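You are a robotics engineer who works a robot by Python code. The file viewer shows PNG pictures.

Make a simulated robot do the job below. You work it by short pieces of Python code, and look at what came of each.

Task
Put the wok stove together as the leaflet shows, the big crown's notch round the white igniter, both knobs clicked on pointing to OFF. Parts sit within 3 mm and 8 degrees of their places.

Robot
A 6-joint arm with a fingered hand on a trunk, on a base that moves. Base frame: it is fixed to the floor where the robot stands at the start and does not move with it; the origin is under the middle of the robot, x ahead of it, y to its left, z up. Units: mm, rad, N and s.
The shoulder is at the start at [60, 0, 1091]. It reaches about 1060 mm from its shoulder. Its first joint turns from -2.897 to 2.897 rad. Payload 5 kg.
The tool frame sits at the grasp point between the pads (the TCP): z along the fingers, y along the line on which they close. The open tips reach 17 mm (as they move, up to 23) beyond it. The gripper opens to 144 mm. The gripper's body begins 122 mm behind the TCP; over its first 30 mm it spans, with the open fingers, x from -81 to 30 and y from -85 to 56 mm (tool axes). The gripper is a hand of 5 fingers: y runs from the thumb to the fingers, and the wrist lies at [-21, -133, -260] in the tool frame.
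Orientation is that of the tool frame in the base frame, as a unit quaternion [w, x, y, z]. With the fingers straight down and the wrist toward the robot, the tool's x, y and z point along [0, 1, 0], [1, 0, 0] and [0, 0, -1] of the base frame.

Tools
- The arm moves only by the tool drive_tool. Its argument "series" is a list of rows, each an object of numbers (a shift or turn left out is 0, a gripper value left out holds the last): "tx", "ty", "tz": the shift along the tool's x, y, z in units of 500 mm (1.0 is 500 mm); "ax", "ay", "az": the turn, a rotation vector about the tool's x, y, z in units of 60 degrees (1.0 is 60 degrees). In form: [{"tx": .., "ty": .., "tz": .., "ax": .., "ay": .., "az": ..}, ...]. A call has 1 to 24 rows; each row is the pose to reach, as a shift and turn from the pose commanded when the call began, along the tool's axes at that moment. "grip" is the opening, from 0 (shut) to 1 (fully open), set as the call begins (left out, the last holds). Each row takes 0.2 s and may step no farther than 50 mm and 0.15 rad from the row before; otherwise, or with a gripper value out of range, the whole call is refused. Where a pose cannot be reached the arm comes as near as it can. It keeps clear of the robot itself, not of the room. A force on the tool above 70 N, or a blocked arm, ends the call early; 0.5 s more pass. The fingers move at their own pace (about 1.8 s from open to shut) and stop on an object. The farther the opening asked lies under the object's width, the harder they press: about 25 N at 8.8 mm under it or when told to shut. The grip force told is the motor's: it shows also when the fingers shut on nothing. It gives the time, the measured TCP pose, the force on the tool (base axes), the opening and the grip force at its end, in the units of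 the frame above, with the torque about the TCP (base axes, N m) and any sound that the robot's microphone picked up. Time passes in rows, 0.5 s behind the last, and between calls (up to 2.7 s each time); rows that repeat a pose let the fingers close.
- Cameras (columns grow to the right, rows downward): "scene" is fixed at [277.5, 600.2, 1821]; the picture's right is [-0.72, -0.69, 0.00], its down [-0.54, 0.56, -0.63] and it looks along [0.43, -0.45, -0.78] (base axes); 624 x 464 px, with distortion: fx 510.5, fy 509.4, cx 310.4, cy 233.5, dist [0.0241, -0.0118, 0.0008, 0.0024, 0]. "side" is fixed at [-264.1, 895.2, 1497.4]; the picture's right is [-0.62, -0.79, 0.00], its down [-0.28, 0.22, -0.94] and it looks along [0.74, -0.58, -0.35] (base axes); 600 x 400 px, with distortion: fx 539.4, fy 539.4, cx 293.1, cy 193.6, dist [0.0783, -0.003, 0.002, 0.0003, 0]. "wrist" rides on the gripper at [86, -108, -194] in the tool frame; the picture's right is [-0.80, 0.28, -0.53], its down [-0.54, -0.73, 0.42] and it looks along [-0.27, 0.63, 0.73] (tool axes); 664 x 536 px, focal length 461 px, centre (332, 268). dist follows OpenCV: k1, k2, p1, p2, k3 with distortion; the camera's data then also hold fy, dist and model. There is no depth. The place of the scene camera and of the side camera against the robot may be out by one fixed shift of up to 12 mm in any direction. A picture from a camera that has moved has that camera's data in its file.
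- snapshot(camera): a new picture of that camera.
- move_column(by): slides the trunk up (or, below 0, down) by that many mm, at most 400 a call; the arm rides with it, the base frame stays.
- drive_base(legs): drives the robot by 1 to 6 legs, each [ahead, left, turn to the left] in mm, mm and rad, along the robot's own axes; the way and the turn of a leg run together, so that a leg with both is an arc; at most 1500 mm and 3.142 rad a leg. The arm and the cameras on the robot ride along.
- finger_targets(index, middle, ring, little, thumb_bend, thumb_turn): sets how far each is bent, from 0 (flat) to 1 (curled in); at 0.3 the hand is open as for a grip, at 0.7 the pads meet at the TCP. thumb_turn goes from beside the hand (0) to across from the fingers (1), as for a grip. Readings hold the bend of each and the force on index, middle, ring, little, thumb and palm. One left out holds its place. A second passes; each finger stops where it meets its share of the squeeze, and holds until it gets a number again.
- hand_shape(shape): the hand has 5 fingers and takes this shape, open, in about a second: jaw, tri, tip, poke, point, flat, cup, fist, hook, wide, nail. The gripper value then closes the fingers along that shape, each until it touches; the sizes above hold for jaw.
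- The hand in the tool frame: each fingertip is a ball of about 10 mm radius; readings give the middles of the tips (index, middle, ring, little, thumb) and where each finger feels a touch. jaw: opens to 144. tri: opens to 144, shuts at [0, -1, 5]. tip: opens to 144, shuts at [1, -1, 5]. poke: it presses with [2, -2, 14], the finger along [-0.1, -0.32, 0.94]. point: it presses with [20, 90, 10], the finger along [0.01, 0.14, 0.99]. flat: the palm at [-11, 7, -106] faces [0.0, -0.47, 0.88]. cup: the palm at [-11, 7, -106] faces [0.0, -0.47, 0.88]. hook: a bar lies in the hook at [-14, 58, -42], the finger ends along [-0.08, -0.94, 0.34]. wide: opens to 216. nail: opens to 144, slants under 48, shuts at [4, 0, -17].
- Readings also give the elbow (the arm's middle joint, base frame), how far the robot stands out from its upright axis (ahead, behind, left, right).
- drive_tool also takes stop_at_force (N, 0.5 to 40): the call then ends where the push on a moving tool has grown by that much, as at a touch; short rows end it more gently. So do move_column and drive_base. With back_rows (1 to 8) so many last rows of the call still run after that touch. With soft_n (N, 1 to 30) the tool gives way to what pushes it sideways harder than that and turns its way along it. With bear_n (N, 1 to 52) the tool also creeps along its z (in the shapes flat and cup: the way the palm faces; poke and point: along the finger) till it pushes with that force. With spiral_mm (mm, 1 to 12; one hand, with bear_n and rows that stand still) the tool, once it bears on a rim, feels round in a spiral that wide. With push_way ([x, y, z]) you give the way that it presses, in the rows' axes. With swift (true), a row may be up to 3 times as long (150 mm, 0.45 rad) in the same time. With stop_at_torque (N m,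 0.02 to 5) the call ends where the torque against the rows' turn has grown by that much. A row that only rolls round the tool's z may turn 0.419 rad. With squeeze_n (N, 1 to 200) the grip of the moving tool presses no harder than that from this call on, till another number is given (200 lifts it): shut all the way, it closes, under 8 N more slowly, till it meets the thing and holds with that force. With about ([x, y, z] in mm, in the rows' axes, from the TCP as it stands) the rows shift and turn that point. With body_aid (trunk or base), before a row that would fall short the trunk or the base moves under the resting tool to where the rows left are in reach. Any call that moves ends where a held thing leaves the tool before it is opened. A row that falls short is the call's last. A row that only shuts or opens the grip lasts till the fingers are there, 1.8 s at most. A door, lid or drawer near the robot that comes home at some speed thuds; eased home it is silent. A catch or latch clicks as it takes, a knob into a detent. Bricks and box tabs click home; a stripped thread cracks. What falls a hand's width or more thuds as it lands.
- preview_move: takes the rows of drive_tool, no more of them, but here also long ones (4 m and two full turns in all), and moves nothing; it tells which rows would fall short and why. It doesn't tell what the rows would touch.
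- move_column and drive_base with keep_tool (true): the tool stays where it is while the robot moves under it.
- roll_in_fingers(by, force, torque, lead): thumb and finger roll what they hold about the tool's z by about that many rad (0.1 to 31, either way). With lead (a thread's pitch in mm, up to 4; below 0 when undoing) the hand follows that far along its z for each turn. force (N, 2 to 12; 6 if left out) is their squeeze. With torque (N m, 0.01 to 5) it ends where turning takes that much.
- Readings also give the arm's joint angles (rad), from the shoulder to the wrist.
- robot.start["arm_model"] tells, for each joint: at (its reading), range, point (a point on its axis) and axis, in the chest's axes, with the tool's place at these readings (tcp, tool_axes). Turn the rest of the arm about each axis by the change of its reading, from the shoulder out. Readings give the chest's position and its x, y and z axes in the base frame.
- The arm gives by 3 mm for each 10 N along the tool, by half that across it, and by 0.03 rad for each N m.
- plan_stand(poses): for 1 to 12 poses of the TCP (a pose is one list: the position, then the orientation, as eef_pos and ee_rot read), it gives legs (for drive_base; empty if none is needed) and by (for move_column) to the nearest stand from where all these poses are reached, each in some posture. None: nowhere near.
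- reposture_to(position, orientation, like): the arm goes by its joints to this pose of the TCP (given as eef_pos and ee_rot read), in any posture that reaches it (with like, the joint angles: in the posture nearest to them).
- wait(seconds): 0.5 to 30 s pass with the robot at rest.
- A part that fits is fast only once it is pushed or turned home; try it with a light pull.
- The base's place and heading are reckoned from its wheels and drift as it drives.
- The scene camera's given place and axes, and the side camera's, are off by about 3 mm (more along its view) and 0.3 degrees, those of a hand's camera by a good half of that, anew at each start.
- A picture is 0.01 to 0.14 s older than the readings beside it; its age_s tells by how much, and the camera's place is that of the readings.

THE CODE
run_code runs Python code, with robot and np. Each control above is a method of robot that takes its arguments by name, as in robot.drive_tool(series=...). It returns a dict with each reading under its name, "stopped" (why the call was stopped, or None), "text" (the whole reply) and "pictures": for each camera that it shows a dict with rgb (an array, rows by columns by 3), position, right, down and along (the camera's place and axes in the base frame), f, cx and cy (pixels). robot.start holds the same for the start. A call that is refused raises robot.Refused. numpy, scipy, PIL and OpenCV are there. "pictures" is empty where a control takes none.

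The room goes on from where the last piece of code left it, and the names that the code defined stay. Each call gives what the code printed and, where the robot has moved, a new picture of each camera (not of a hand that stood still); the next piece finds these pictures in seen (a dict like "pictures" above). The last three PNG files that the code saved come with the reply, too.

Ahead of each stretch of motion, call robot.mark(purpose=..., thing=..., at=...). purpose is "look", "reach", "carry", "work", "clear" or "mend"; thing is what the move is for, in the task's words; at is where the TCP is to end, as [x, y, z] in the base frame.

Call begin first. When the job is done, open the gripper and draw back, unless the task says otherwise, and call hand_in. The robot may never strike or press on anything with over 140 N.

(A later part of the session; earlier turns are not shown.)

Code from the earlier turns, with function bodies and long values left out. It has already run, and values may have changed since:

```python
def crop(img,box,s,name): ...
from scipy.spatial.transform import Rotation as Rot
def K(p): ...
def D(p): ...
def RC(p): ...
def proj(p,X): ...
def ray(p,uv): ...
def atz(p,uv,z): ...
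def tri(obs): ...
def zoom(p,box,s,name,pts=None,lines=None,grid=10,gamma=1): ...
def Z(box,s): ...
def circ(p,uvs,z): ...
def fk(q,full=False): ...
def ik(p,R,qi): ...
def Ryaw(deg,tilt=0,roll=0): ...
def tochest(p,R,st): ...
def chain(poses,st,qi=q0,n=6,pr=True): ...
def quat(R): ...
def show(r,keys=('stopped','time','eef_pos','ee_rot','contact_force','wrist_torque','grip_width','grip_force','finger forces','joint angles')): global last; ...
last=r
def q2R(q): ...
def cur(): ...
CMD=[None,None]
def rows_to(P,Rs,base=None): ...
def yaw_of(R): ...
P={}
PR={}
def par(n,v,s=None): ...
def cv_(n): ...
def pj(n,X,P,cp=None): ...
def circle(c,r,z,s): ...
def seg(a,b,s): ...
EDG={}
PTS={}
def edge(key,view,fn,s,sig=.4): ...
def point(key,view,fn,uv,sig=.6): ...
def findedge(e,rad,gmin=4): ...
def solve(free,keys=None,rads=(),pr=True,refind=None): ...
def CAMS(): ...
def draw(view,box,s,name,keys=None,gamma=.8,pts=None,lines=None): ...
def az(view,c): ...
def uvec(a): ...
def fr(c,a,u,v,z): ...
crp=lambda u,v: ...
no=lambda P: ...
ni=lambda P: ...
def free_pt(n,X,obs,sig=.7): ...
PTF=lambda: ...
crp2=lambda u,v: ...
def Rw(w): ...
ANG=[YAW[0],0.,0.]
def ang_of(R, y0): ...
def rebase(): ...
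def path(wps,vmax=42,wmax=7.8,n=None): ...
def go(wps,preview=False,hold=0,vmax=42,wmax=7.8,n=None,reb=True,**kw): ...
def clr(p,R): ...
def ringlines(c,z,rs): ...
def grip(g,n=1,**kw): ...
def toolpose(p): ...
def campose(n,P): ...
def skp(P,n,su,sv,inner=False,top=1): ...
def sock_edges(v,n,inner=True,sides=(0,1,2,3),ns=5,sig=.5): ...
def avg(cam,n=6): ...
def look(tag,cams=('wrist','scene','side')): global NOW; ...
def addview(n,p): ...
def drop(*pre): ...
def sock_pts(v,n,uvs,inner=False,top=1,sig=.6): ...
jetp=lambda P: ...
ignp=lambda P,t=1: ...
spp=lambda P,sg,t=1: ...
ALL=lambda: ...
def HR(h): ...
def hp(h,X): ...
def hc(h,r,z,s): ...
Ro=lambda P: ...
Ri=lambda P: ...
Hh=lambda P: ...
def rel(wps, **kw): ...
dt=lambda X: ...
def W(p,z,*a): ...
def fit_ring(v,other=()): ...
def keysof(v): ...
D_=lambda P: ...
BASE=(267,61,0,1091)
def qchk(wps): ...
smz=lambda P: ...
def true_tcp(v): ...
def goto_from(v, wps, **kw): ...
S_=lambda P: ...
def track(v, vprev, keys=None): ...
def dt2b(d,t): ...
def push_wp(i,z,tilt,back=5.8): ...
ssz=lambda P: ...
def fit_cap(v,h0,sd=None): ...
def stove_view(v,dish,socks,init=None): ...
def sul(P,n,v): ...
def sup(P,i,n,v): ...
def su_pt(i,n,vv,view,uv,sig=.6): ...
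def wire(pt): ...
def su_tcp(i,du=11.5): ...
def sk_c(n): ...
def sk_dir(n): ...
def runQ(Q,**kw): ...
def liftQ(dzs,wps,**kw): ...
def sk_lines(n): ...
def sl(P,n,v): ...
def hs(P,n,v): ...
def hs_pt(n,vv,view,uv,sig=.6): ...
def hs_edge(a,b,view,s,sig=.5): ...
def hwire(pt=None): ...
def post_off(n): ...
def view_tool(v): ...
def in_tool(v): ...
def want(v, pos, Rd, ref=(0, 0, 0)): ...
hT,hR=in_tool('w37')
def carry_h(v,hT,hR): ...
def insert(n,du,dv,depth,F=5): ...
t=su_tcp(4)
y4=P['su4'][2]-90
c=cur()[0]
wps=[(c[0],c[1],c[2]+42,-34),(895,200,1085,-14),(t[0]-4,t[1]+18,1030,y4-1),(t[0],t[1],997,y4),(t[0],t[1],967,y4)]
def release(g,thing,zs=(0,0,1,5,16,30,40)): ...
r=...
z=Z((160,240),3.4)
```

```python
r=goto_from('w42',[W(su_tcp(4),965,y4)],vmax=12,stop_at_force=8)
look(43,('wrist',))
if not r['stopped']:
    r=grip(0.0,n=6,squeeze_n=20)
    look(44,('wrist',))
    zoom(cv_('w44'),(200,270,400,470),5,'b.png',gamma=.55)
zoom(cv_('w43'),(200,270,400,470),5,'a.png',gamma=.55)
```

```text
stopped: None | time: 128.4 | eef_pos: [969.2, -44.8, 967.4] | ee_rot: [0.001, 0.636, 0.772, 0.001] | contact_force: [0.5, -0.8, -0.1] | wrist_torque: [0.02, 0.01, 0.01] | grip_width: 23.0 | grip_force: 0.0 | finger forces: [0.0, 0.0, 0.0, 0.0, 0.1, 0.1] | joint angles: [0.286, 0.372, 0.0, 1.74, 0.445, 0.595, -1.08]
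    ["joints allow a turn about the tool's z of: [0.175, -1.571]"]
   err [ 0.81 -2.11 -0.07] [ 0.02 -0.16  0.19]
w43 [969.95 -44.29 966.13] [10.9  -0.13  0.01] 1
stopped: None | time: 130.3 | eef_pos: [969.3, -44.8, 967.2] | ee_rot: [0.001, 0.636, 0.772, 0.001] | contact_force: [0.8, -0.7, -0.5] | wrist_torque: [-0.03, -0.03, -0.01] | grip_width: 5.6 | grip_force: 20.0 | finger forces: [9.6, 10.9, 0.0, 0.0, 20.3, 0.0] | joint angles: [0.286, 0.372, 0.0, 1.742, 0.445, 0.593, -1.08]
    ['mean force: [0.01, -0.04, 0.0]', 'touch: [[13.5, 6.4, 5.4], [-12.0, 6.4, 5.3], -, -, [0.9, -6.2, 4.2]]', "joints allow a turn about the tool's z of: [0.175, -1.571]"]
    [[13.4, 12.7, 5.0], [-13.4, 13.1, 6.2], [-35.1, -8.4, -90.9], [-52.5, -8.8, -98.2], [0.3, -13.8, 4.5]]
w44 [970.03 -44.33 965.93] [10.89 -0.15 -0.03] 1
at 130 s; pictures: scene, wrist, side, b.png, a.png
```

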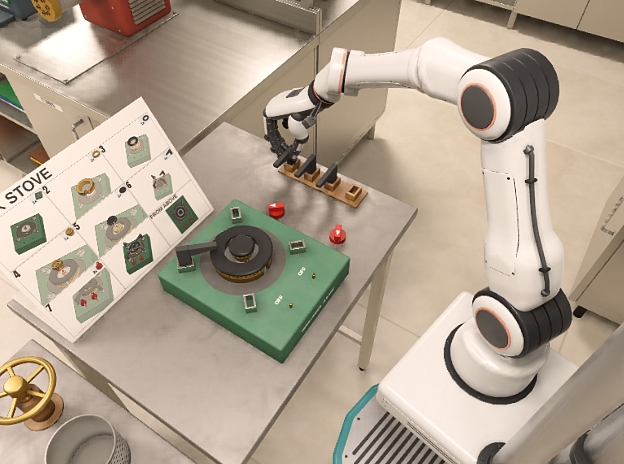

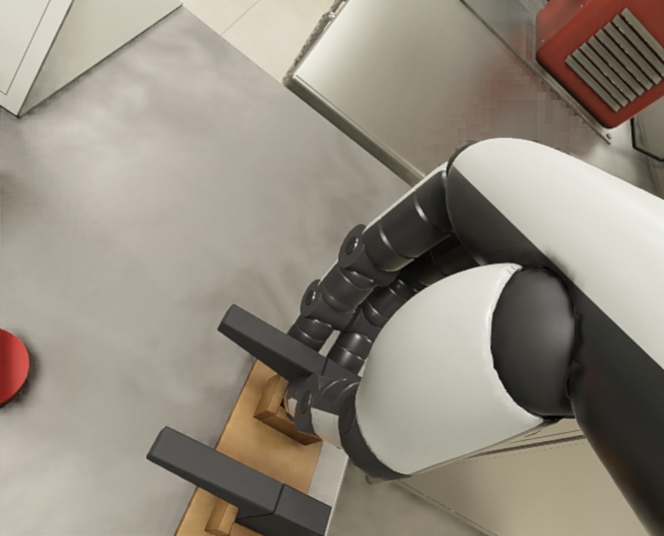

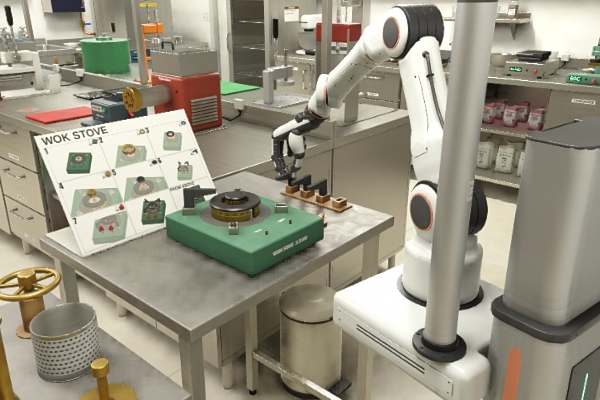

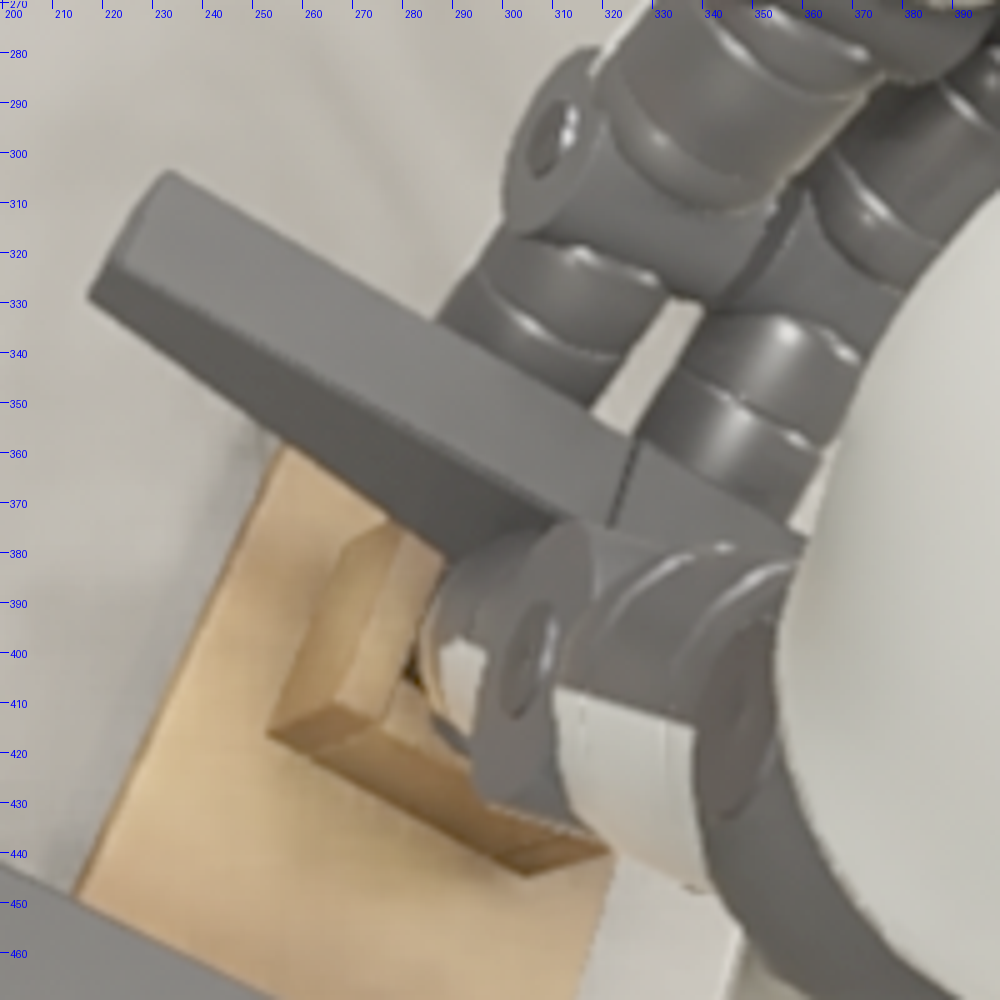

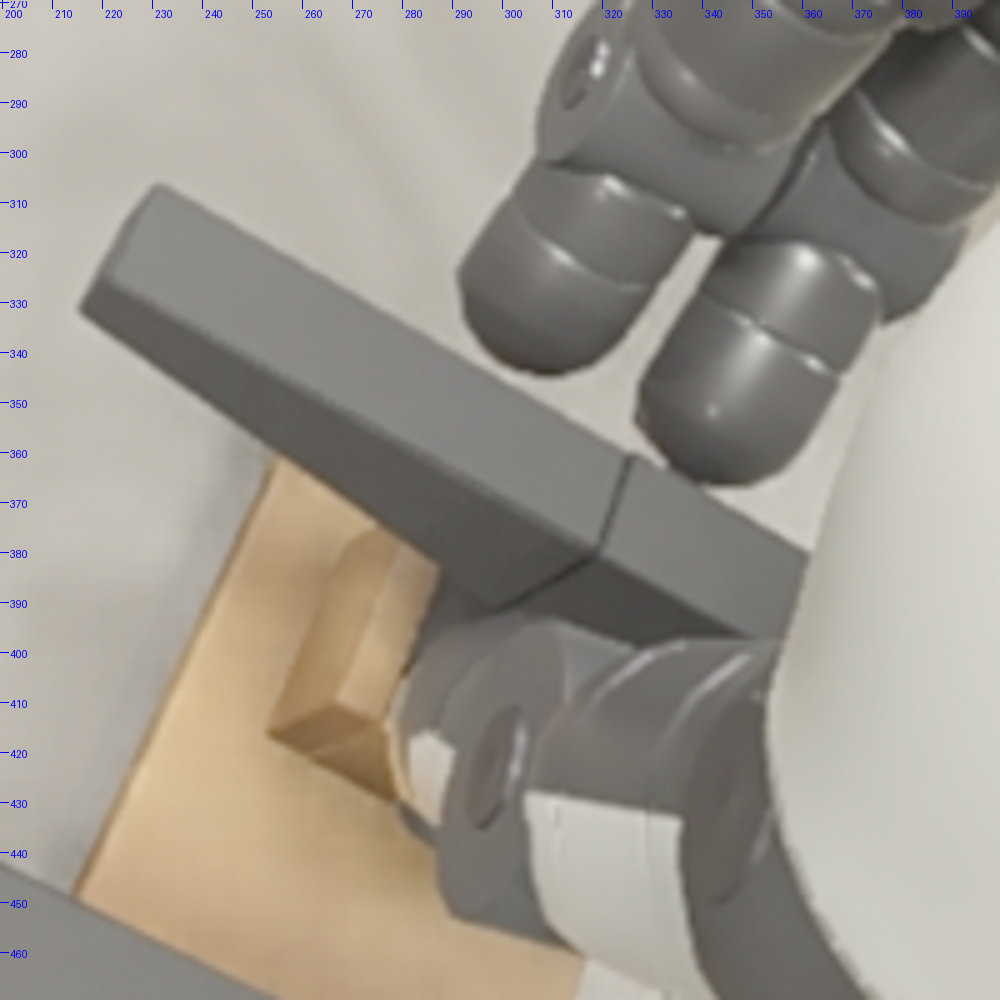

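```python
par('lean',[3.,3,3,3],2.)
def sup(P,i,n,v):
    s=P[f'su{i}']; l=sl(P,n,v); a=np.radians(P['lean'][i-1]); u=l[0]*np.cos(a)+l[2]*np.sin(a); zz=-l[0]*np.sin(a)+l[2]*np.cos(a)
    return fr(s,s[2],u,l[1],P['tz']+P['suD'][2]+zz)
print([k for k in list(PTS)+list(EDG) if k.startswith('su')]); print(PR.get('suD'))
# post edges in the rack views
def su_edge(i,a,b,view,s,sig=.5): edge(f'su{i}_e{a}{b}{view}',view,lambda P,s:seg(sup(P,i,*a),sup(P,i,*b),s),s,sig)
z=Z((160,240),3.2)
P['w35_t'][:]=P['w34_t']
su_pt(1,'back',1,'w35',z(428,312)); su_pt(1,'back',-1,'w35',z(403,375)); su_pt(1,'seam',1,'w35',z(550,386)); su_pt(1,'seam',-1,'w35',z(528,451))
su_pt(2,'back',1,'w35',z(266,708)); su_pt(2,'back',-1,'w35',z(228,800)); su_pt(2,'seam',1,'w35',z(419,786)); su_pt(2,'seam',-1,'w35',z(389,878)); su_pt(2,'root',-1,'w35',z(318,882),1)
su_edge(1,('back',-1),('bb',-1),'w35',np.linspace(.1,.65,6)); su_edge(1,('back',1),('bb',1),'w35',np.linspace(.1,.6,6))
su_edge(2,('back',-1),('bb',-1),'w35',np.linspace(.1,.65,6)); su_edge(2,('back',1),('bb',1),'w35',np.linspace(.1,.6,6))
z=Z((200,270),5)
su_pt(4,'tip',-1,'w43',z(158,182)); su_pt(4,'tip',1,'w43',z(110,272),.9); su_pt(4,'tipb',1,'w43',z(77,310)); su_pt(4,'seam',-1,'w43',z(632,453)); su_pt(4,'seam',1,'w43',z(595,552)); su_pt(4,'root',1,'w43',z(497,610))
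P['w43_t'][:]=P['w42_t']
drop('h_e'); carry_h('w37',hT,hR)
hs_edge(('back',-1),('bb',-1),'w37',np.linspace(.1,.9,7)); hs_edge(('back',1),('bb',1),'w37',np.linspace(.3,.9,6)); hs_edge(('bb',-1),('fb',-1),'w37',np.linspace(.15,.85,5)); hs_edge(('fb',-1),('root',-1),'w37',np.linspace(.1,.5,5))
hs_edge(('back',-1),('bb',-1),'sd37',np.linspace(.2,.9,6)); hs_edge(('fb',1),('root',1),'sd37',np.linspace(.1,.6,4)); hs_edge(('bb',-1),('fb',-1),'sd37',np.linspace(.15,.75,4)); hs_edge(('seam',1),('tip',1),'sd37',np.linspace(.5,.8,3)); hs_edge(('root',-1),('tipb',-1),'sd37',np.linspace(.5,.9,4))
hs_edge(('back',-1),('bb',-1),'sc37',np.linspace(.3,.9,5)); hs_edge(('fb',-1),('root',-1),'sc37',np.linspace(.1,.5,3)); hs_edge(('seam',1),('tip',1),'sc37',np.linspace(.4,.9,4)); hs_edge(('root',-1),('tipb',-1),'sc37',np.linspace(.3,.9,5))
fr_=['su1','su2','su3','su4','suD','suL','lean','h']+[v+s for v in ('w34','w35','w42','w43') for s in('_t','_r')]
solve(fr_,keys=['su','h_'],rads=(2,1.2,1.2),refind=['su1_e','su2_e','h_e'])
print([ (v,P[v+'_t']) for v in ('w34','w35','w42','w43')]); in_tool('w37')
L=[]
for i in (1,2): L+=hwire(lambda n,vv:sup(P,i,n,vv))
draw('w35',(160,300,420,536),4,'a.png',keys=[],lines=L,gamma=.55)
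L=[]
for i in (3,4): L+=hwire(lambda n,vv:sup(P,i,n,vv))
draw('w43',(130,280,400,536),4,'b.png',keys=[],lines=L,gamma=.55)
```

```text
['su1_back-1w1', 'su1_back1w1', 'su1_seam-1w1', 'su1_seam1w1', 'su1_tip-1w1', 'su1_tip1w1', 'su1_tipb1w1', 'su1_root1w1', 'su2_back-1w1', 'su2_back1w1', 'su2_seam-1w1', 'su2_seam1w1', 'su2_tip-1w1', 'su2_tip1w1', 'su2_tipb1w1', 'su2_root1w1', 'su3_back-1w1', 'su3_back1w1', 'su3_seam-1w1', 'su3_seam1w1', 'su3_tip-1w1', 'su3_tip1w1', 'su3_tipb1w1', 'su3_root1w1', 'su4_back-1w1', 'su4_back1w1', 'su4_seam-1w1', 'su4_seam1w1', 'su4_tip-1w1', 'su4_tip1w1', 'su4_tipb1w1', 'su4_root1w1', 'su1_back-1w31', 'su1_back1w31', 'su1_seam-1w31', 'su1_seam1w31', 'su1_tip1w31', 'su1_tipb-1w31', 'su1_tipb1w31', 'su1_root-1w31', 'su2_seam-1w31', 'su2_seam1w31', 'su2_tip-1w31', 'su2_tip1w31', 'su2_tipb-1w31', 'su2_tipb1w31', 'su2_root-1w31', 'su3_tip-1w31', 'su3_tip1w31', 'su3_tipb-1w31', 'su3_tipb1w31', 'su1_back1w34', 'su1_back-1w34', 'su1_seam1w34', 'su1_seam-1w34', 'su1_root-1w34', 'su2_back1w34', 'su2_back-1w34', 'su2_seam1w34', 'su2_seam-1w34', 'su4_tip-1w42', 'su4_tip1w42', 'su4_seam-1w42', 'su4_back-1w42', 'su3_seam-1w42', 'su3_seam1w42', 'su3_back-1w42']
(array([11. ,  5.5, 57. , 65. ,  9. ,  6. , 18. ]), array([ 3.,  2.,  8., 10.,  6.,  3.,  5.]))
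su1 [793.53 -87.58 100.27] +- [0.16 0.15 0.22]
su2 [852.78 -77.01 100.52] +- [0.17 0.15 0.21]
su3 [911.88 -66.07 100.66] +- [0.3  0.18 0.3 ]
su4 [970.61 -54.94  99.85] +- [0.33 0.22 0.45]
suD [11.93  5.76 70.84 65.11  0.69  8.22 20.9 ] +- [0.05 0.04 0.21 0.15 0.41 0.29 0.37]
suL [65.44] +- [0.61]
lean [3.44 3.18 3.11 3.82] +- [0.3  0.33 0.39 0.69]
h [ 872.5   341.77 1068.08    5.49   -1.26  235.37] +- [0.2  0.32 0.45 0.39 0.22 0.39]
{"su1_e('back', 1)('bb', 1)w35": 0.73, "su2_e('back', -1)('bb', -1)w35": 0.73, "su2_e('back', 1)('bb', 1)w35": 1.16, 'su1_root-1w31': 0.81, 'su2_tip-1w31': 1.7, 'su2_root-1w31': 1.31, 'su3_tipb-1w31': 0.8, 'h_bb-1w37': 1.03, 'su1_seam-1w35': 0.79, 'su2_root-1w35': 1.43, 'su4_tip1w43': 1.18}
[('w34', array([ 0.27,  0.82, -0.43])), ('w35', array([ 0.25,  0.68, -0.35])), ('w42', array([-0.58,  1.24, -1.39])), ('w43', array([-0.17, -0.41, -0.09]))]
held in tool [10.21  0.66 -6.35] axes u,z [-1.    0.    0.09] [-0.09  0.03 -0.99]
at 130 s; pictures: a.png, b.png
```

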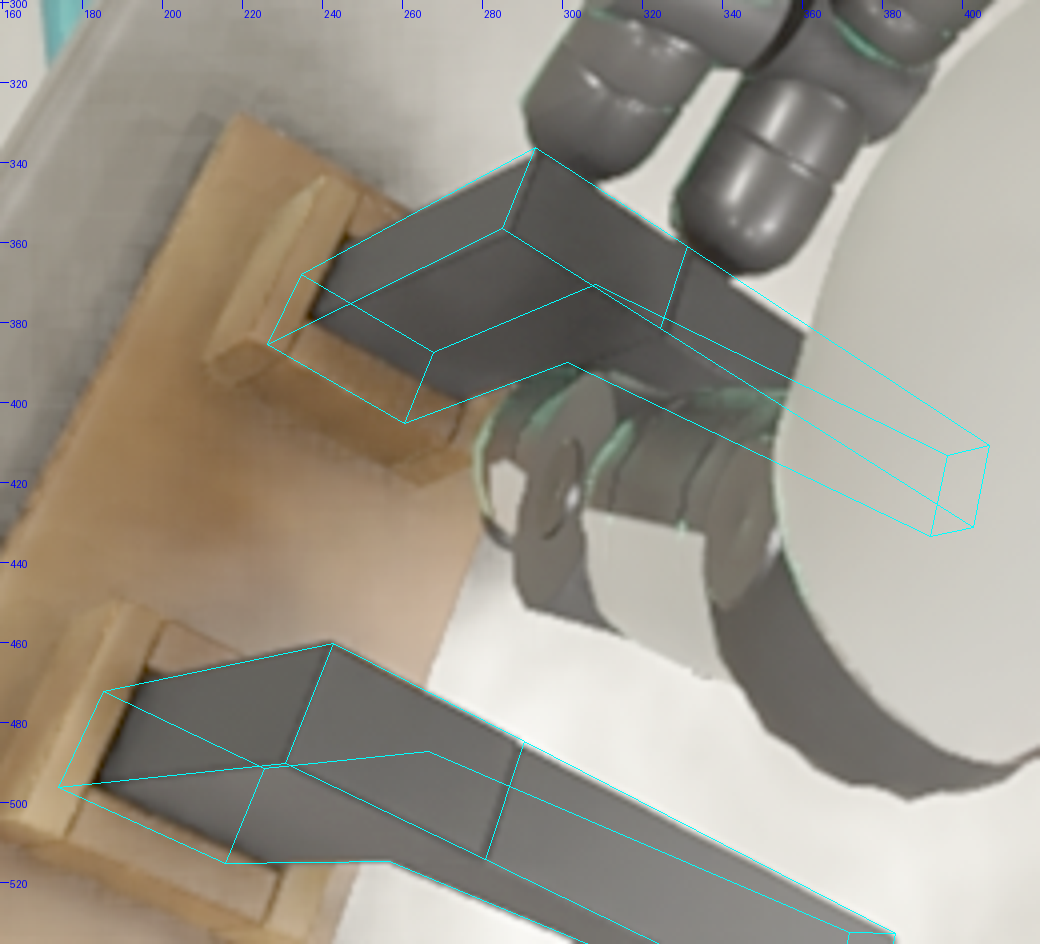

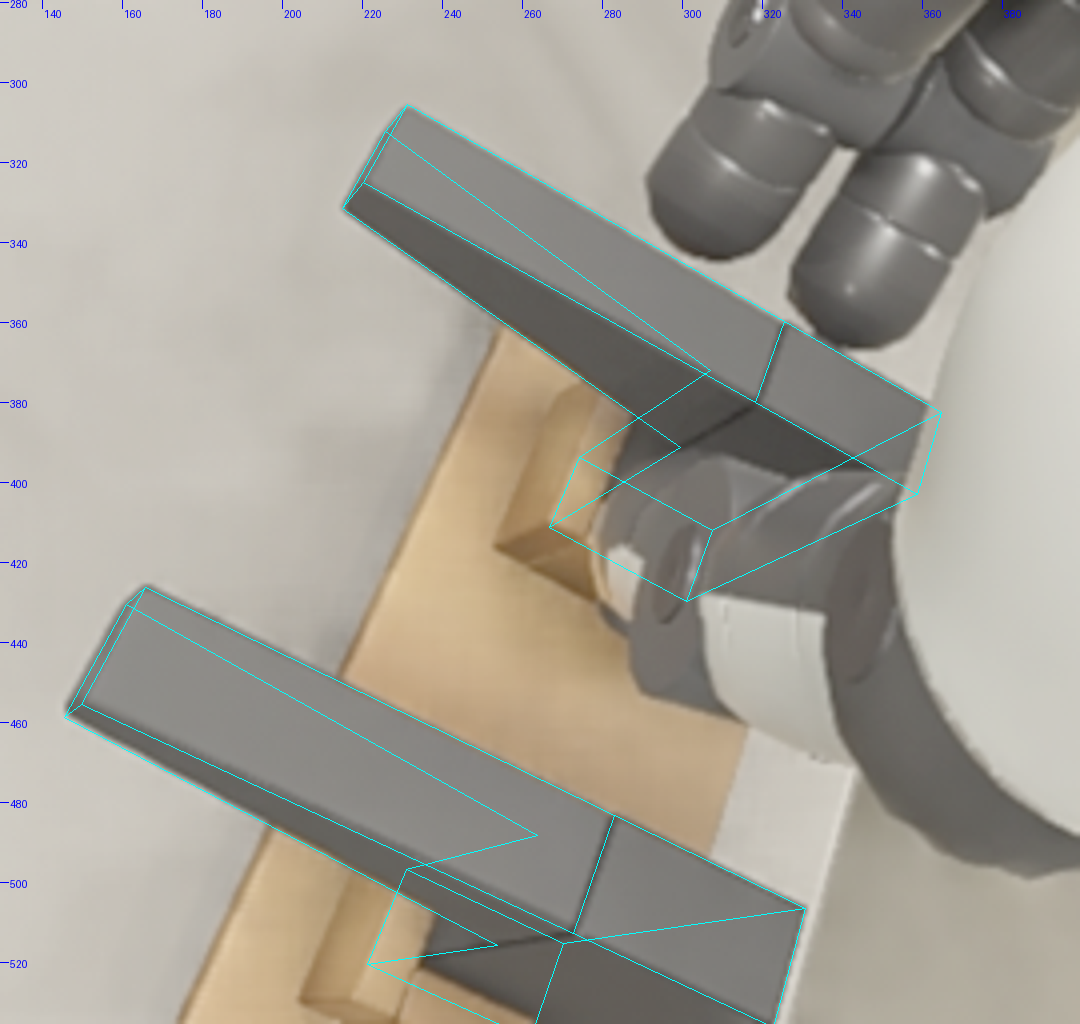

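```python
def held_init(v,i):
    s=P[f'su{i}']; a=P['lean'][i-1]; rv=a*uvec(s[2]+90)[:2]
    P['h']=np.r_[s[:2],P['tz']+P['suD'][2],rv,s[2]]
drop('h_'); P['w44_t'][:]=P['w43_t']; P['w44_r'][:]=P['w43_r']; held_init('w44',4)
PR['h']=(P['h'].copy(),np.array([2,2,.7,1.5,1.5,2]))
z=Z((200,270),5)
hs_pt('tip',-1,'w44',z(168,168)); hs_pt('tipb',1,'w44',z(86,296)); hs_pt('seam',-1,'w44',z(638,436))
solve(['h'],keys=['h_'])
hs_edge(('seam',-1),('tip',-1),'w44',np.linspace(.05,.95,8)); hs_edge(('root',1),('tipb',1),'w44',np.linspace(.2,.95,7)); hs_edge(('seam',1),('tip',1),'w44',np.linspace(.2,.9,6))
solve(['h'],keys=['h_'],rads=(1.5,1.2)); hT,hR=in_tool('w44')
def place_pose(n,dz,hT,hR,y0):
    Rd=HR([0,0,0,0,0,sk_dir(n)]); R=Rd@hR.T; top=sk_c(n)+[0,0,dz+P['suL'][0]]
    return np.r_[top-R@hT,ang_of(R,y0)]
w=place_pose('FL',6,hT,hR,-124); print(w)
c=cur()[0]
wps=[(c[0]-1,c[1]+2,c[2]+48,10),(940,20,1066,-14),(832,185,1104,-68,0,w[5]/2),(w[0]+8,w[1]-7,1092,w[3]+5,w[4],w[5]),tuple(w)]
Q=liftQ([4,13,27],wps); print(len(Q)); print(Q.round(1))
q=np.array(last['joint angles'])
def qrows(Q):
    q=np.array(last['joint angles']); out=[]
    for w in Q:
        q2,e=ik(*tochest(w[:3],Rw(w),BASE),q); out.append((np.abs(q2-q).max(),q2[5],e)); q=q2
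    out=np.array(out); print('max step',out[:,0].max().round(2),'min q5',np.abs(out[:,1]).min().round(2),'max err',out[:,2].max().round(1),'end',q)
def prevQ(Q):
    k=np.unique(np.linspace(0,len(Q)-1,min(24,len(Q))).round().astype(int))
    r=robot.preview_move(series=rows_to(Q[k,:3],[Rw(w) for w in Q[k]])); print(len(Q),'rows;',r['text'].split('\n')[0])
qrows(Q); prevQ(Q)
```

```text
h [972.32 -54.73 971.42  -3.72  -0.73  99.99] +- [0.51 0.19 0.61 1.33 1.47 0.81]
{}
h [972.47 -54.73 971.38  -4.41   2.5   99.76] +- [0.38 0.18 0.59 1.13 0.59 0.69]
{}
held in tool [-10.3    0.69  -5.54] axes u,z [1.   0.02 0.07] [ 0.07  0.06 -1.  ]
[ 723.36  307.05 1054.63 -123.36   -3.45    3.81]
23
[[ 969.3  -44.8  971.2   11.    -0.2   -0. ]
 [ 969.3  -44.8  980.2   11.    -0.2   -0. ]
 [ 969.3  -44.8  994.2   11.    -0.2   -0. ]
 [ 968.4  -42.9 1014.7   10.1   -0.    -0. ]
 [ 961.9  -28.2 1039.     4.     0.     0. ]
 [ 953.3   -8.2 1053.1   -3.6    0.     0. ]
 [ 943.8   12.5 1062.9  -11.3    0.     0. ]
 [ 932.5   34.1 1071.5  -18.9    0.     0. ]
 [ 919.1   57.4 1079.5  -26.6    0.     0.2]
 [ 904.1   81.7 1086.9  -34.2    0.     0.4]
 [ 888.1  106.4 1093.2  -41.8    0.     0.7]
 [ 871.5  130.8 1098.3  -49.4    0.     1.1]
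 [ 854.8  154.2 1101.9  -57.1    0.     1.4]
 [ 838.7  176.2 1103.8  -64.7    0.     1.8]
 [ 823.3  196.2 1104.   -72.3   -0.1    2.1]
 [ 807.6  215.7 1103.6  -80.    -0.5    2.4]
 [ 791.9  234.5 1102.9  -87.6   -1.1    2.8]
 [ 776.2  252.6 1101.6  -95.2   -1.8    3.1]
 [ 760.8  269.8 1099.7 -102.7   -2.5    3.4]
 [ 745.9  285.6 1096.7 -110.4   -3.1    3.7]
 [ 732.   299.4 1092.3 -118.    -3.5    3.8]
 [ 725.6  305.2 1068.7 -121.9   -3.5    3.8]
 [ 723.4  307.  1054.6 -123.4   -3.5    3.8]]
max step 0.37 min q5 0.6 max err 0.0 end [-0.72  0.46  0.    1.42 -1.23  2.5   1.9 ]
23 rows; every row is in reach
at 130 s; pictures: scene, wrist, side
```

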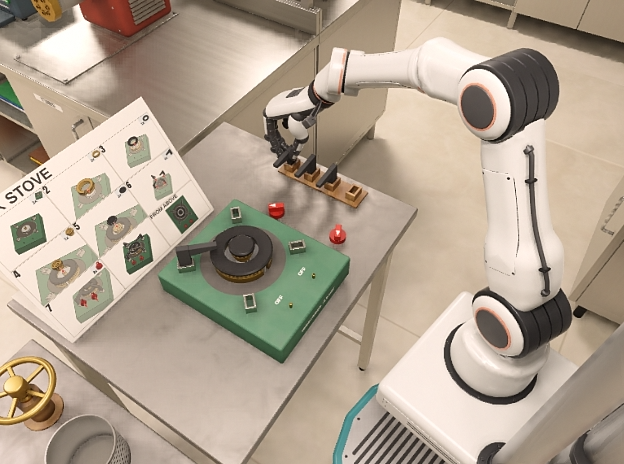

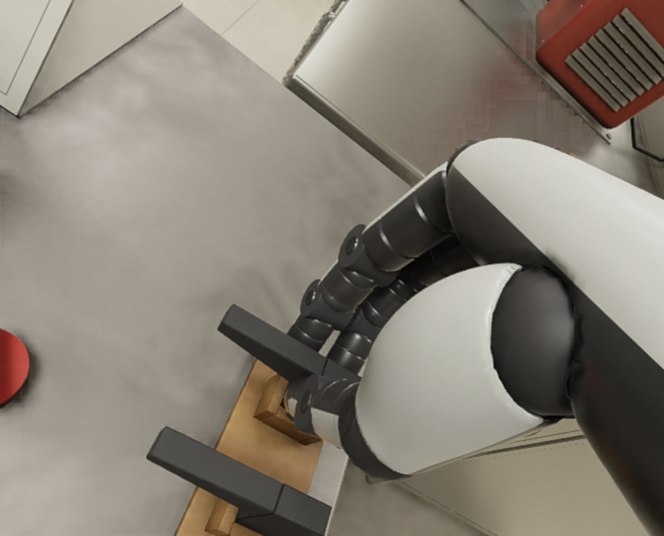

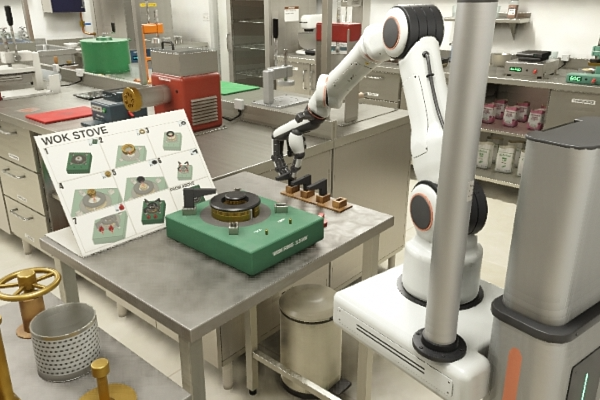

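```python
def mkR(u,zv):
    zv=np.array(zv,float); zv/=np.linalg.norm(zv); u=np.array(u,float); u-=zv*(u@zv); u/=np.linalg.norm(u); return np.c_[u,np.cross(zv,u),zv]
hR=mkR((1,.008,.07),(.07,.028,-1))
w=place_pose('FL',7,hT,hR,-124); print(w)
wps=[(c[0]-1,c[1]+2,c[2]+48,10),(940,20,1066,-14),(832,185,1104,-68,0,w[5]/2),(w[0]+8,w[1]-7,1092,w[3]+5,w[4],w[5]),tuple(w)]
Q=liftQ([4,13,27],wps)
Q=np.vstack([Q[:-1],Q[-1]+[0.3,-.3,4,.2,0,0],Q[-1]]); print(len(Q))
robot.mark(purpose='carry',thing='pan support 2',at=[float(w[0]),float(w[1]),1031.])
r=runQ(Q)
look(45)
carry_h('w45',hT,hR); post_off('FL')
def boxat(v,X,hw,hh=None):
    u=pj(v,np.atleast_2d(X),P)[0]; hh=hh or hw; return (int(u[0]-hw),int(u[1]-hh),int(u[0]+hw),int(u[1]+hh))
bw=(200,290,380,460); bsc=boxat('sc45',sk_c('FL')+[10,-8,30],36); bsd=boxat('sd45',sk_c('FL')+[10,-8,30],30); print(bsc,bsd)
zoom(cv_('w45'),bw,6,'a.png',gamma=.55); zoom(cv_('sc45'),bsc,12,'b.png',gamma=.6); zoom(cv_('sd45'),bsd,14,'c.png',gamma=.6)
```

```text
[ 723.41  307.08 1055.68 -124.05   -1.6     4.  ]
24
stopped: None | time: 136.1 | eef_pos: [724.8, 306.7, 1056.0] | ee_rot: [0.024, 0.955, -0.293, 0.029] | contact_force: [0.9, -0.1, -2.8] | wrist_torque: [0.03, 0.01, -0.01] | grip_width: 5.9 | grip_force: 19.8 | finger forces: [9.2, 10.7, 0.0, 0.1, 20.1, 0.1] | joint angles: [-0.712, 0.429, 0.0, 1.445, -1.18, 2.452, 1.948]
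    ['touch: [[11.9, 7.0, 5.2], [-13.3, 5.4, 6.5], -, -, [0.0, -6.0, 3.3]]', "joints allow a turn about the tool's z of: [1.047, -2.618]"]
   err [ 1.39 -0.38  0.32] [-0.04  0.04 -0.01]
w45 [ 726.13  308.83 1057.09] [-123.97   -1.7     3.89] 1
post bottom [716.84 314.33 996.49] off u,v,z 1.13 2.87 8.43 top leans u,v deg [0.11 0.1 ] yaw err 0.07
(211, 249, 283, 321) (202, 180, 262, 240)
at 136 s; pictures: scene, wrist, side, a.png, b.png, c.png
```

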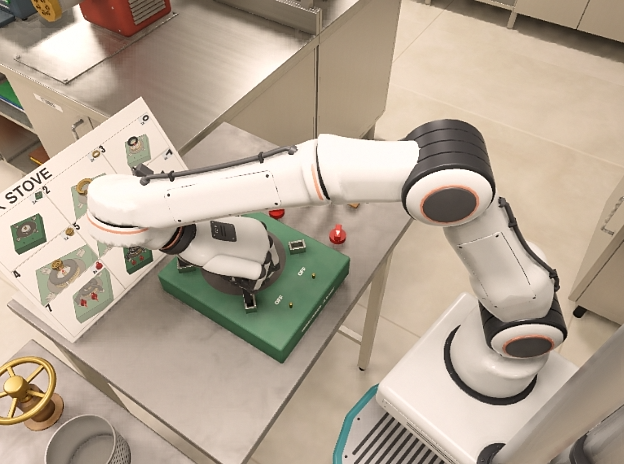

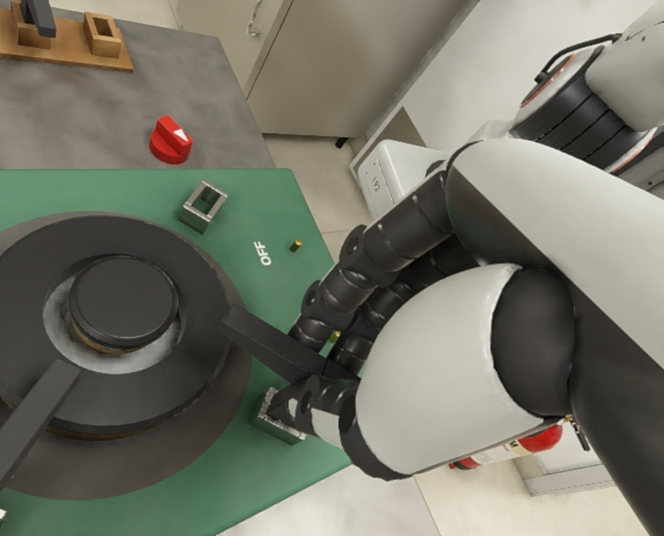

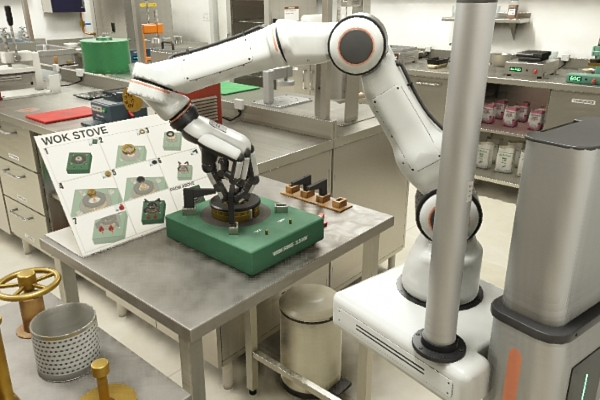

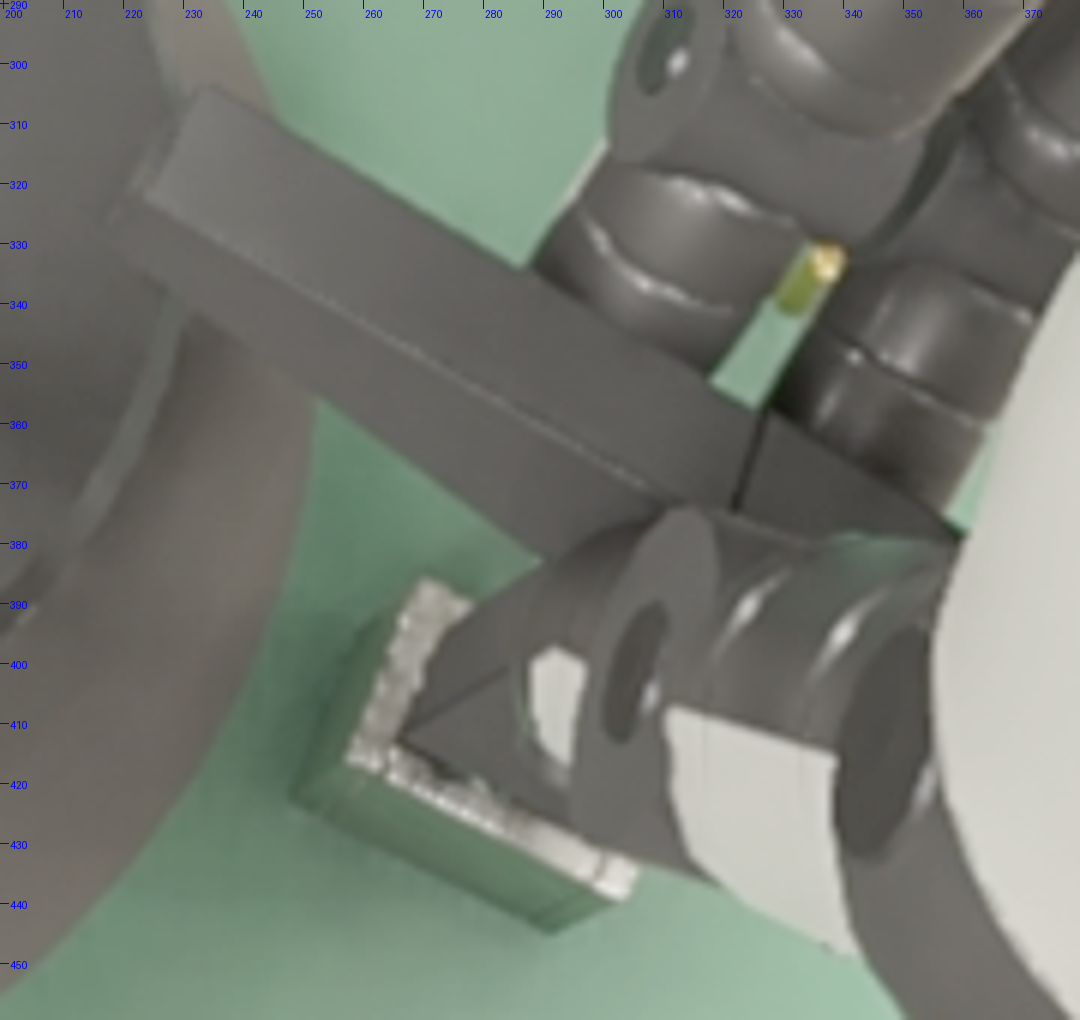

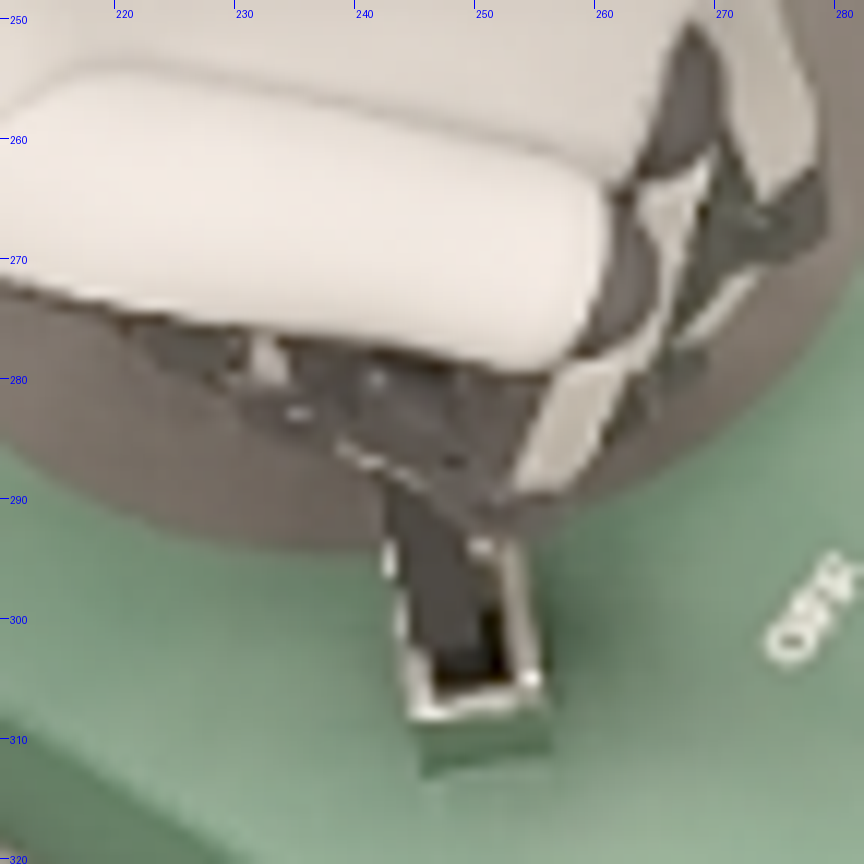

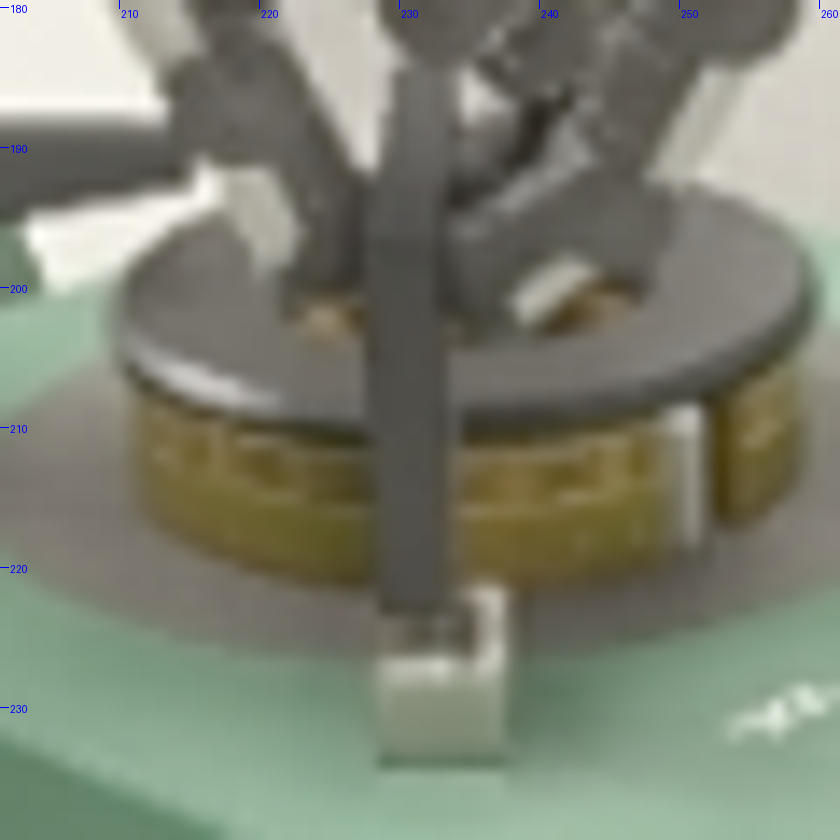

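```python
z=Z(bw[:2],6)
sock_pts('w45','FL',[z(345,765),z(622,903),z(428,575)],sig=.7)
stove_view('w45',np.r_[np.linspace(70,135,12),np.linspace(215,260,5)],['FR'])
sock_edges('w45','FL',inner=True,sides=(2,),ns=5)
solve(['w45_t','w45_r'],keys=keysof('w45'),rads=(1.2,)); print(true_tcp('w45'))
drop('h_'); carry_h('w45',hT,hR); PR['h']=(P['h'].copy(),np.array([2,2,1.5,2,2,2]))
hs_pt('tip',-1,'w45',z(203,84)); hs_pt('tip',1,'w45',z(143,193)); hs_pt('seam',-1,'w45',z(767,408)); hs_pt('fb',1,'w45',z(400,738),.6); hs_pt('fb',-1,'w45',z(447,630),.8)
z=Z(bsd[:2],14); hs_pt('bb',1,'sd45',z(380,613),.5); hs_pt('bb',-1,'sd45',z(448,613),.5)
solve(['h'],keys=['h_'])
hs_edge(('seam',-1),('tip',-1),'w45',np.linspace(.05,.8,7)); hs_edge(('root',1),('tipb',1),'w45',np.linspace(.25,.6,5)); hs_edge(('fb',-1),('root',-1),'w45',np.linspace(.05,.3,4)); hs_edge(('fb',1),('bb',1),'w45',np.linspace(.1,.7,4))
hs_edge(('back',1),('bb',1),'sd45',np.linspace(.25,.92,8)); hs_edge(('back',-1),('bb',-1),'sd45',np.linspace(.25,.92,8))
solve(['h'],keys=['h_'],rads=(1.5,1.2)); hT,hR=in_tool('w45'); post_off('FL')
draw('w45',bw,6,'a.png',keys=[],lines=hwire()+sk_lines('FL'),gamma=.55)
draw('sc45',bsc,12,'b.png',keys=[],lines=hwire()+sk_lines('FL'),gamma=.6)
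draw('sd45',bsd,14,'c.png',keys=[],lines=hwire()+sk_lines('FL'),gamma=.6)
```

```text
{'sk_FL(-1, 1)01w45': 1.08}
w45 true [ 726.19  308.06 1056.9 ] [ 0.06 -0.76 -0.19]
{'sk_FL(-1, 1)01w45': 1.08}
[ 726.19  308.07 1056.91]
h [ 716.79  313.8  1061.19    0.18   -0.75  -35.17] +- [0.36 0.37 0.6  0.35 0.35 0.46]
{}
h [ 716.8   313.82 1060.46    0.1    -1.22  -35.27] +- [0.25 0.24 0.48 0.22 0.26 0.32]
{"h_e('fb', 1)('bb', 1)w45": 0.94, "h_e('back', -1)('bb', -1)sd45": 0.69, 'h_fb-1w45': 1.25}
held in tool [-10.74   0.6   -4.27] axes u,z [1.   0.02 0.05] [ 0.05  0.04 -1.  ]
post bottom [718.19 313.93 995.04] off u,v,z 2.47 3.31 6.97 top leans u,v deg [-0.95 -0.77] yaw err -0.65
at 136 s; pictures: a.png, b.png, c.png
```

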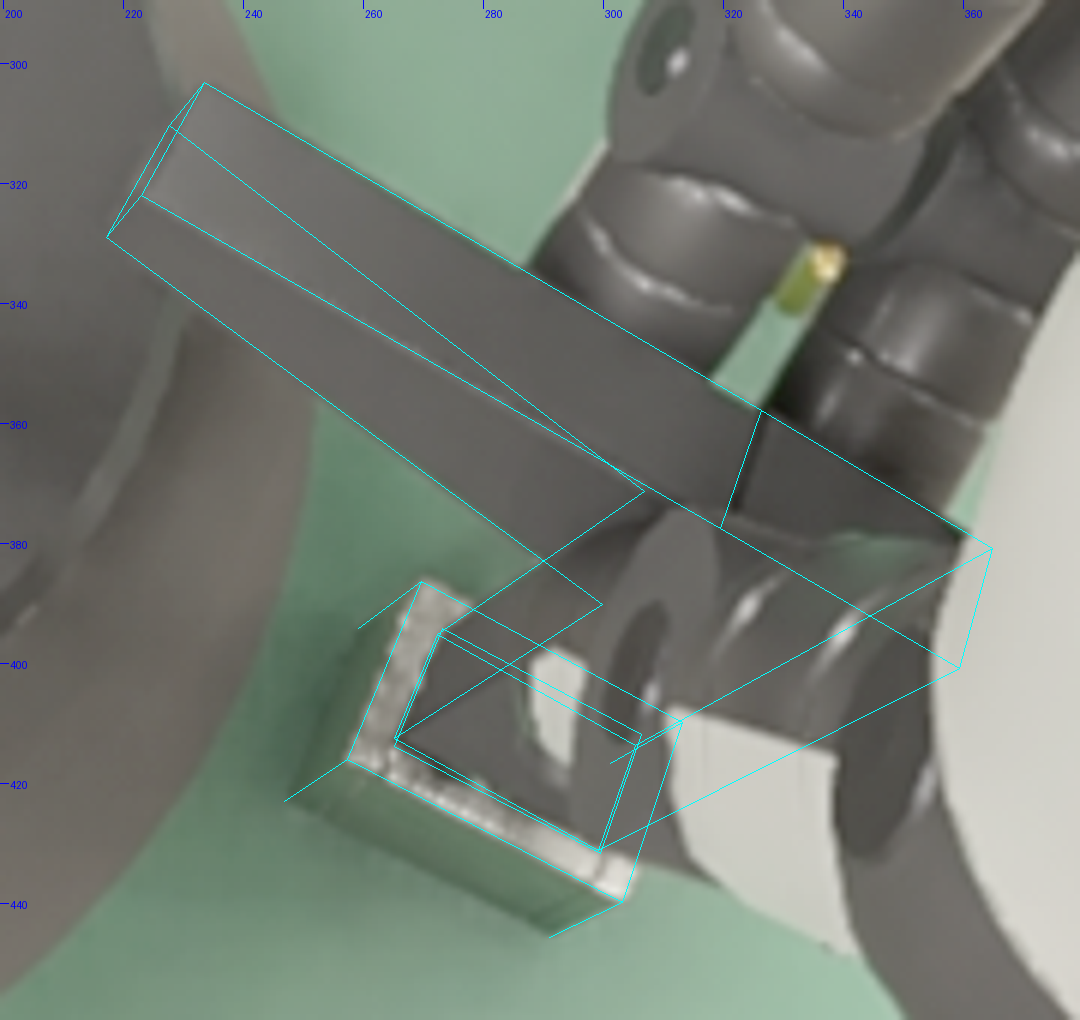

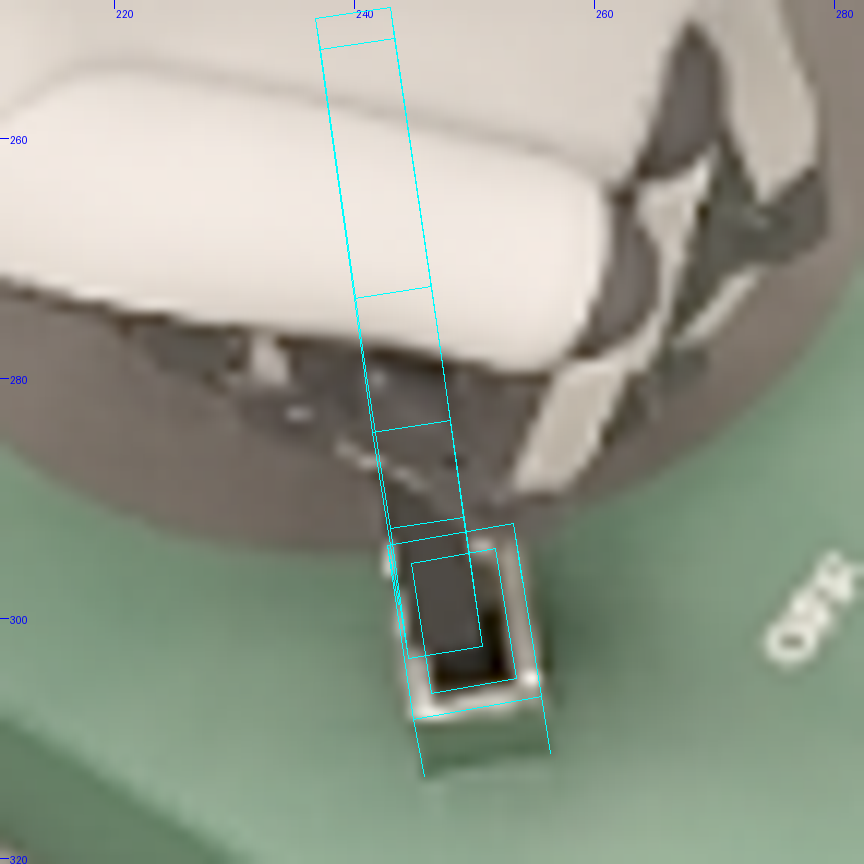

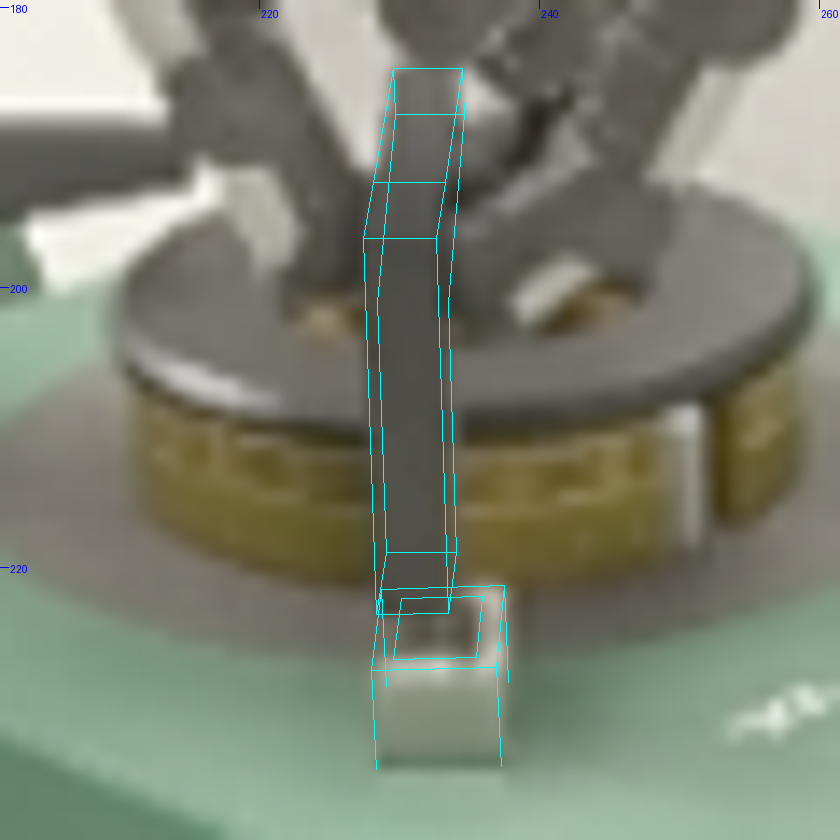

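```python
def align(v,n,dz,frac=1):
    Rd=HR([0,0,0,0,0,sk_dir(n)]); Rh=HR(P['h']); Rd=Rot.from_rotvec(frac*Rot.from_matrix(Rd@Rh.T).as_rotvec()).as_matrix()@Rh
    w=want(v,sk_c(n)+[0,0,dz],Rd,(0,0,-P['suL'][0])); print(w-np.r_[CMD[0],ANG]); return go([w],reb=False,vmax=5,wmax=2.2)
r=align('w45','FL',2,.8)
look(46)
P['w46_t'][:]=P['w45_t']; P['w46_r'][:]=P['w45_r']
stove_view('w46',np.r_[np.linspace(70,135,12),np.linspace(215,260,5)],['FR'])
sock_edges('w46','FL',inner=True,sides=(2,),ns=5); sock_edges('w46','FL',inner=False,sides=(1,),ns=4)
solve(['w46_t','w46_r'],keys=keysof('w46'),rads=(1.5,1.2)); print(true_tcp('w46'))
carry_h('w46',hT,hR); post_off('FL')
b2=(240,370,330,455)
draw('w46',b2,11,'a.png',keys=[],lines=hwire()+sk_lines('FL'),gamma=.55); zoom(cv_('w46'),b2,11,'b.png',gamma=.55)
zoom(cv_('sc46'),(230,280,270,320),20,'c.png',gamma=.6)
```

```text
[-2.81 -1.15 -5.11  0.56 -0.61 -0.76]
stopped: None | time: 137.1 | eef_pos: [721.7, 306.3, 1050.0] | ee_rot: [0.027, 0.957, -0.288, 0.022] | contact_force: [-0.7, 1.0, -2.1] | wrist_torque: [0.01, 0.02, -0.02] | grip_width: 5.9 | grip_force: 20.3 | finger forces: [9.2, 10.7, 0.0, 0.1, 20.1, 0.1] | joint angles: [-0.714, 0.433, 0.0, 1.457, -1.169, 2.442, 1.946]
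    ['touch: [[12.8, 5.7, 5.3], [-13.1, 5.2, 6.4], -, -, [-0.3, -5.9, 3.6]]', "joints allow a turn about the tool's z of: [1.047, -2.618]"]
   err [-0.29  0.75 -0.89] [-0.02 -0.09  0.06]
w46 [ 723.19  306.59 1050.58] [-123.38   -2.28    3.41] 1
{'sk_FR30w46': 0.92}
w46 true [ 723.06  307.48 1051.99] [-0.14  0.89  1.41]
{'sk_FR30w46': 0.94}
[ 723.17  307.67 1051.93]
post bottom [714.4  313.1  990.13] off u,v,z -0.18 0.47 2.07 top leans u,v deg [-0.58 -0.11] yaw err -0.24
at 137 s; pictures: scene, wrist, side, a.png, b.png, c.png
```

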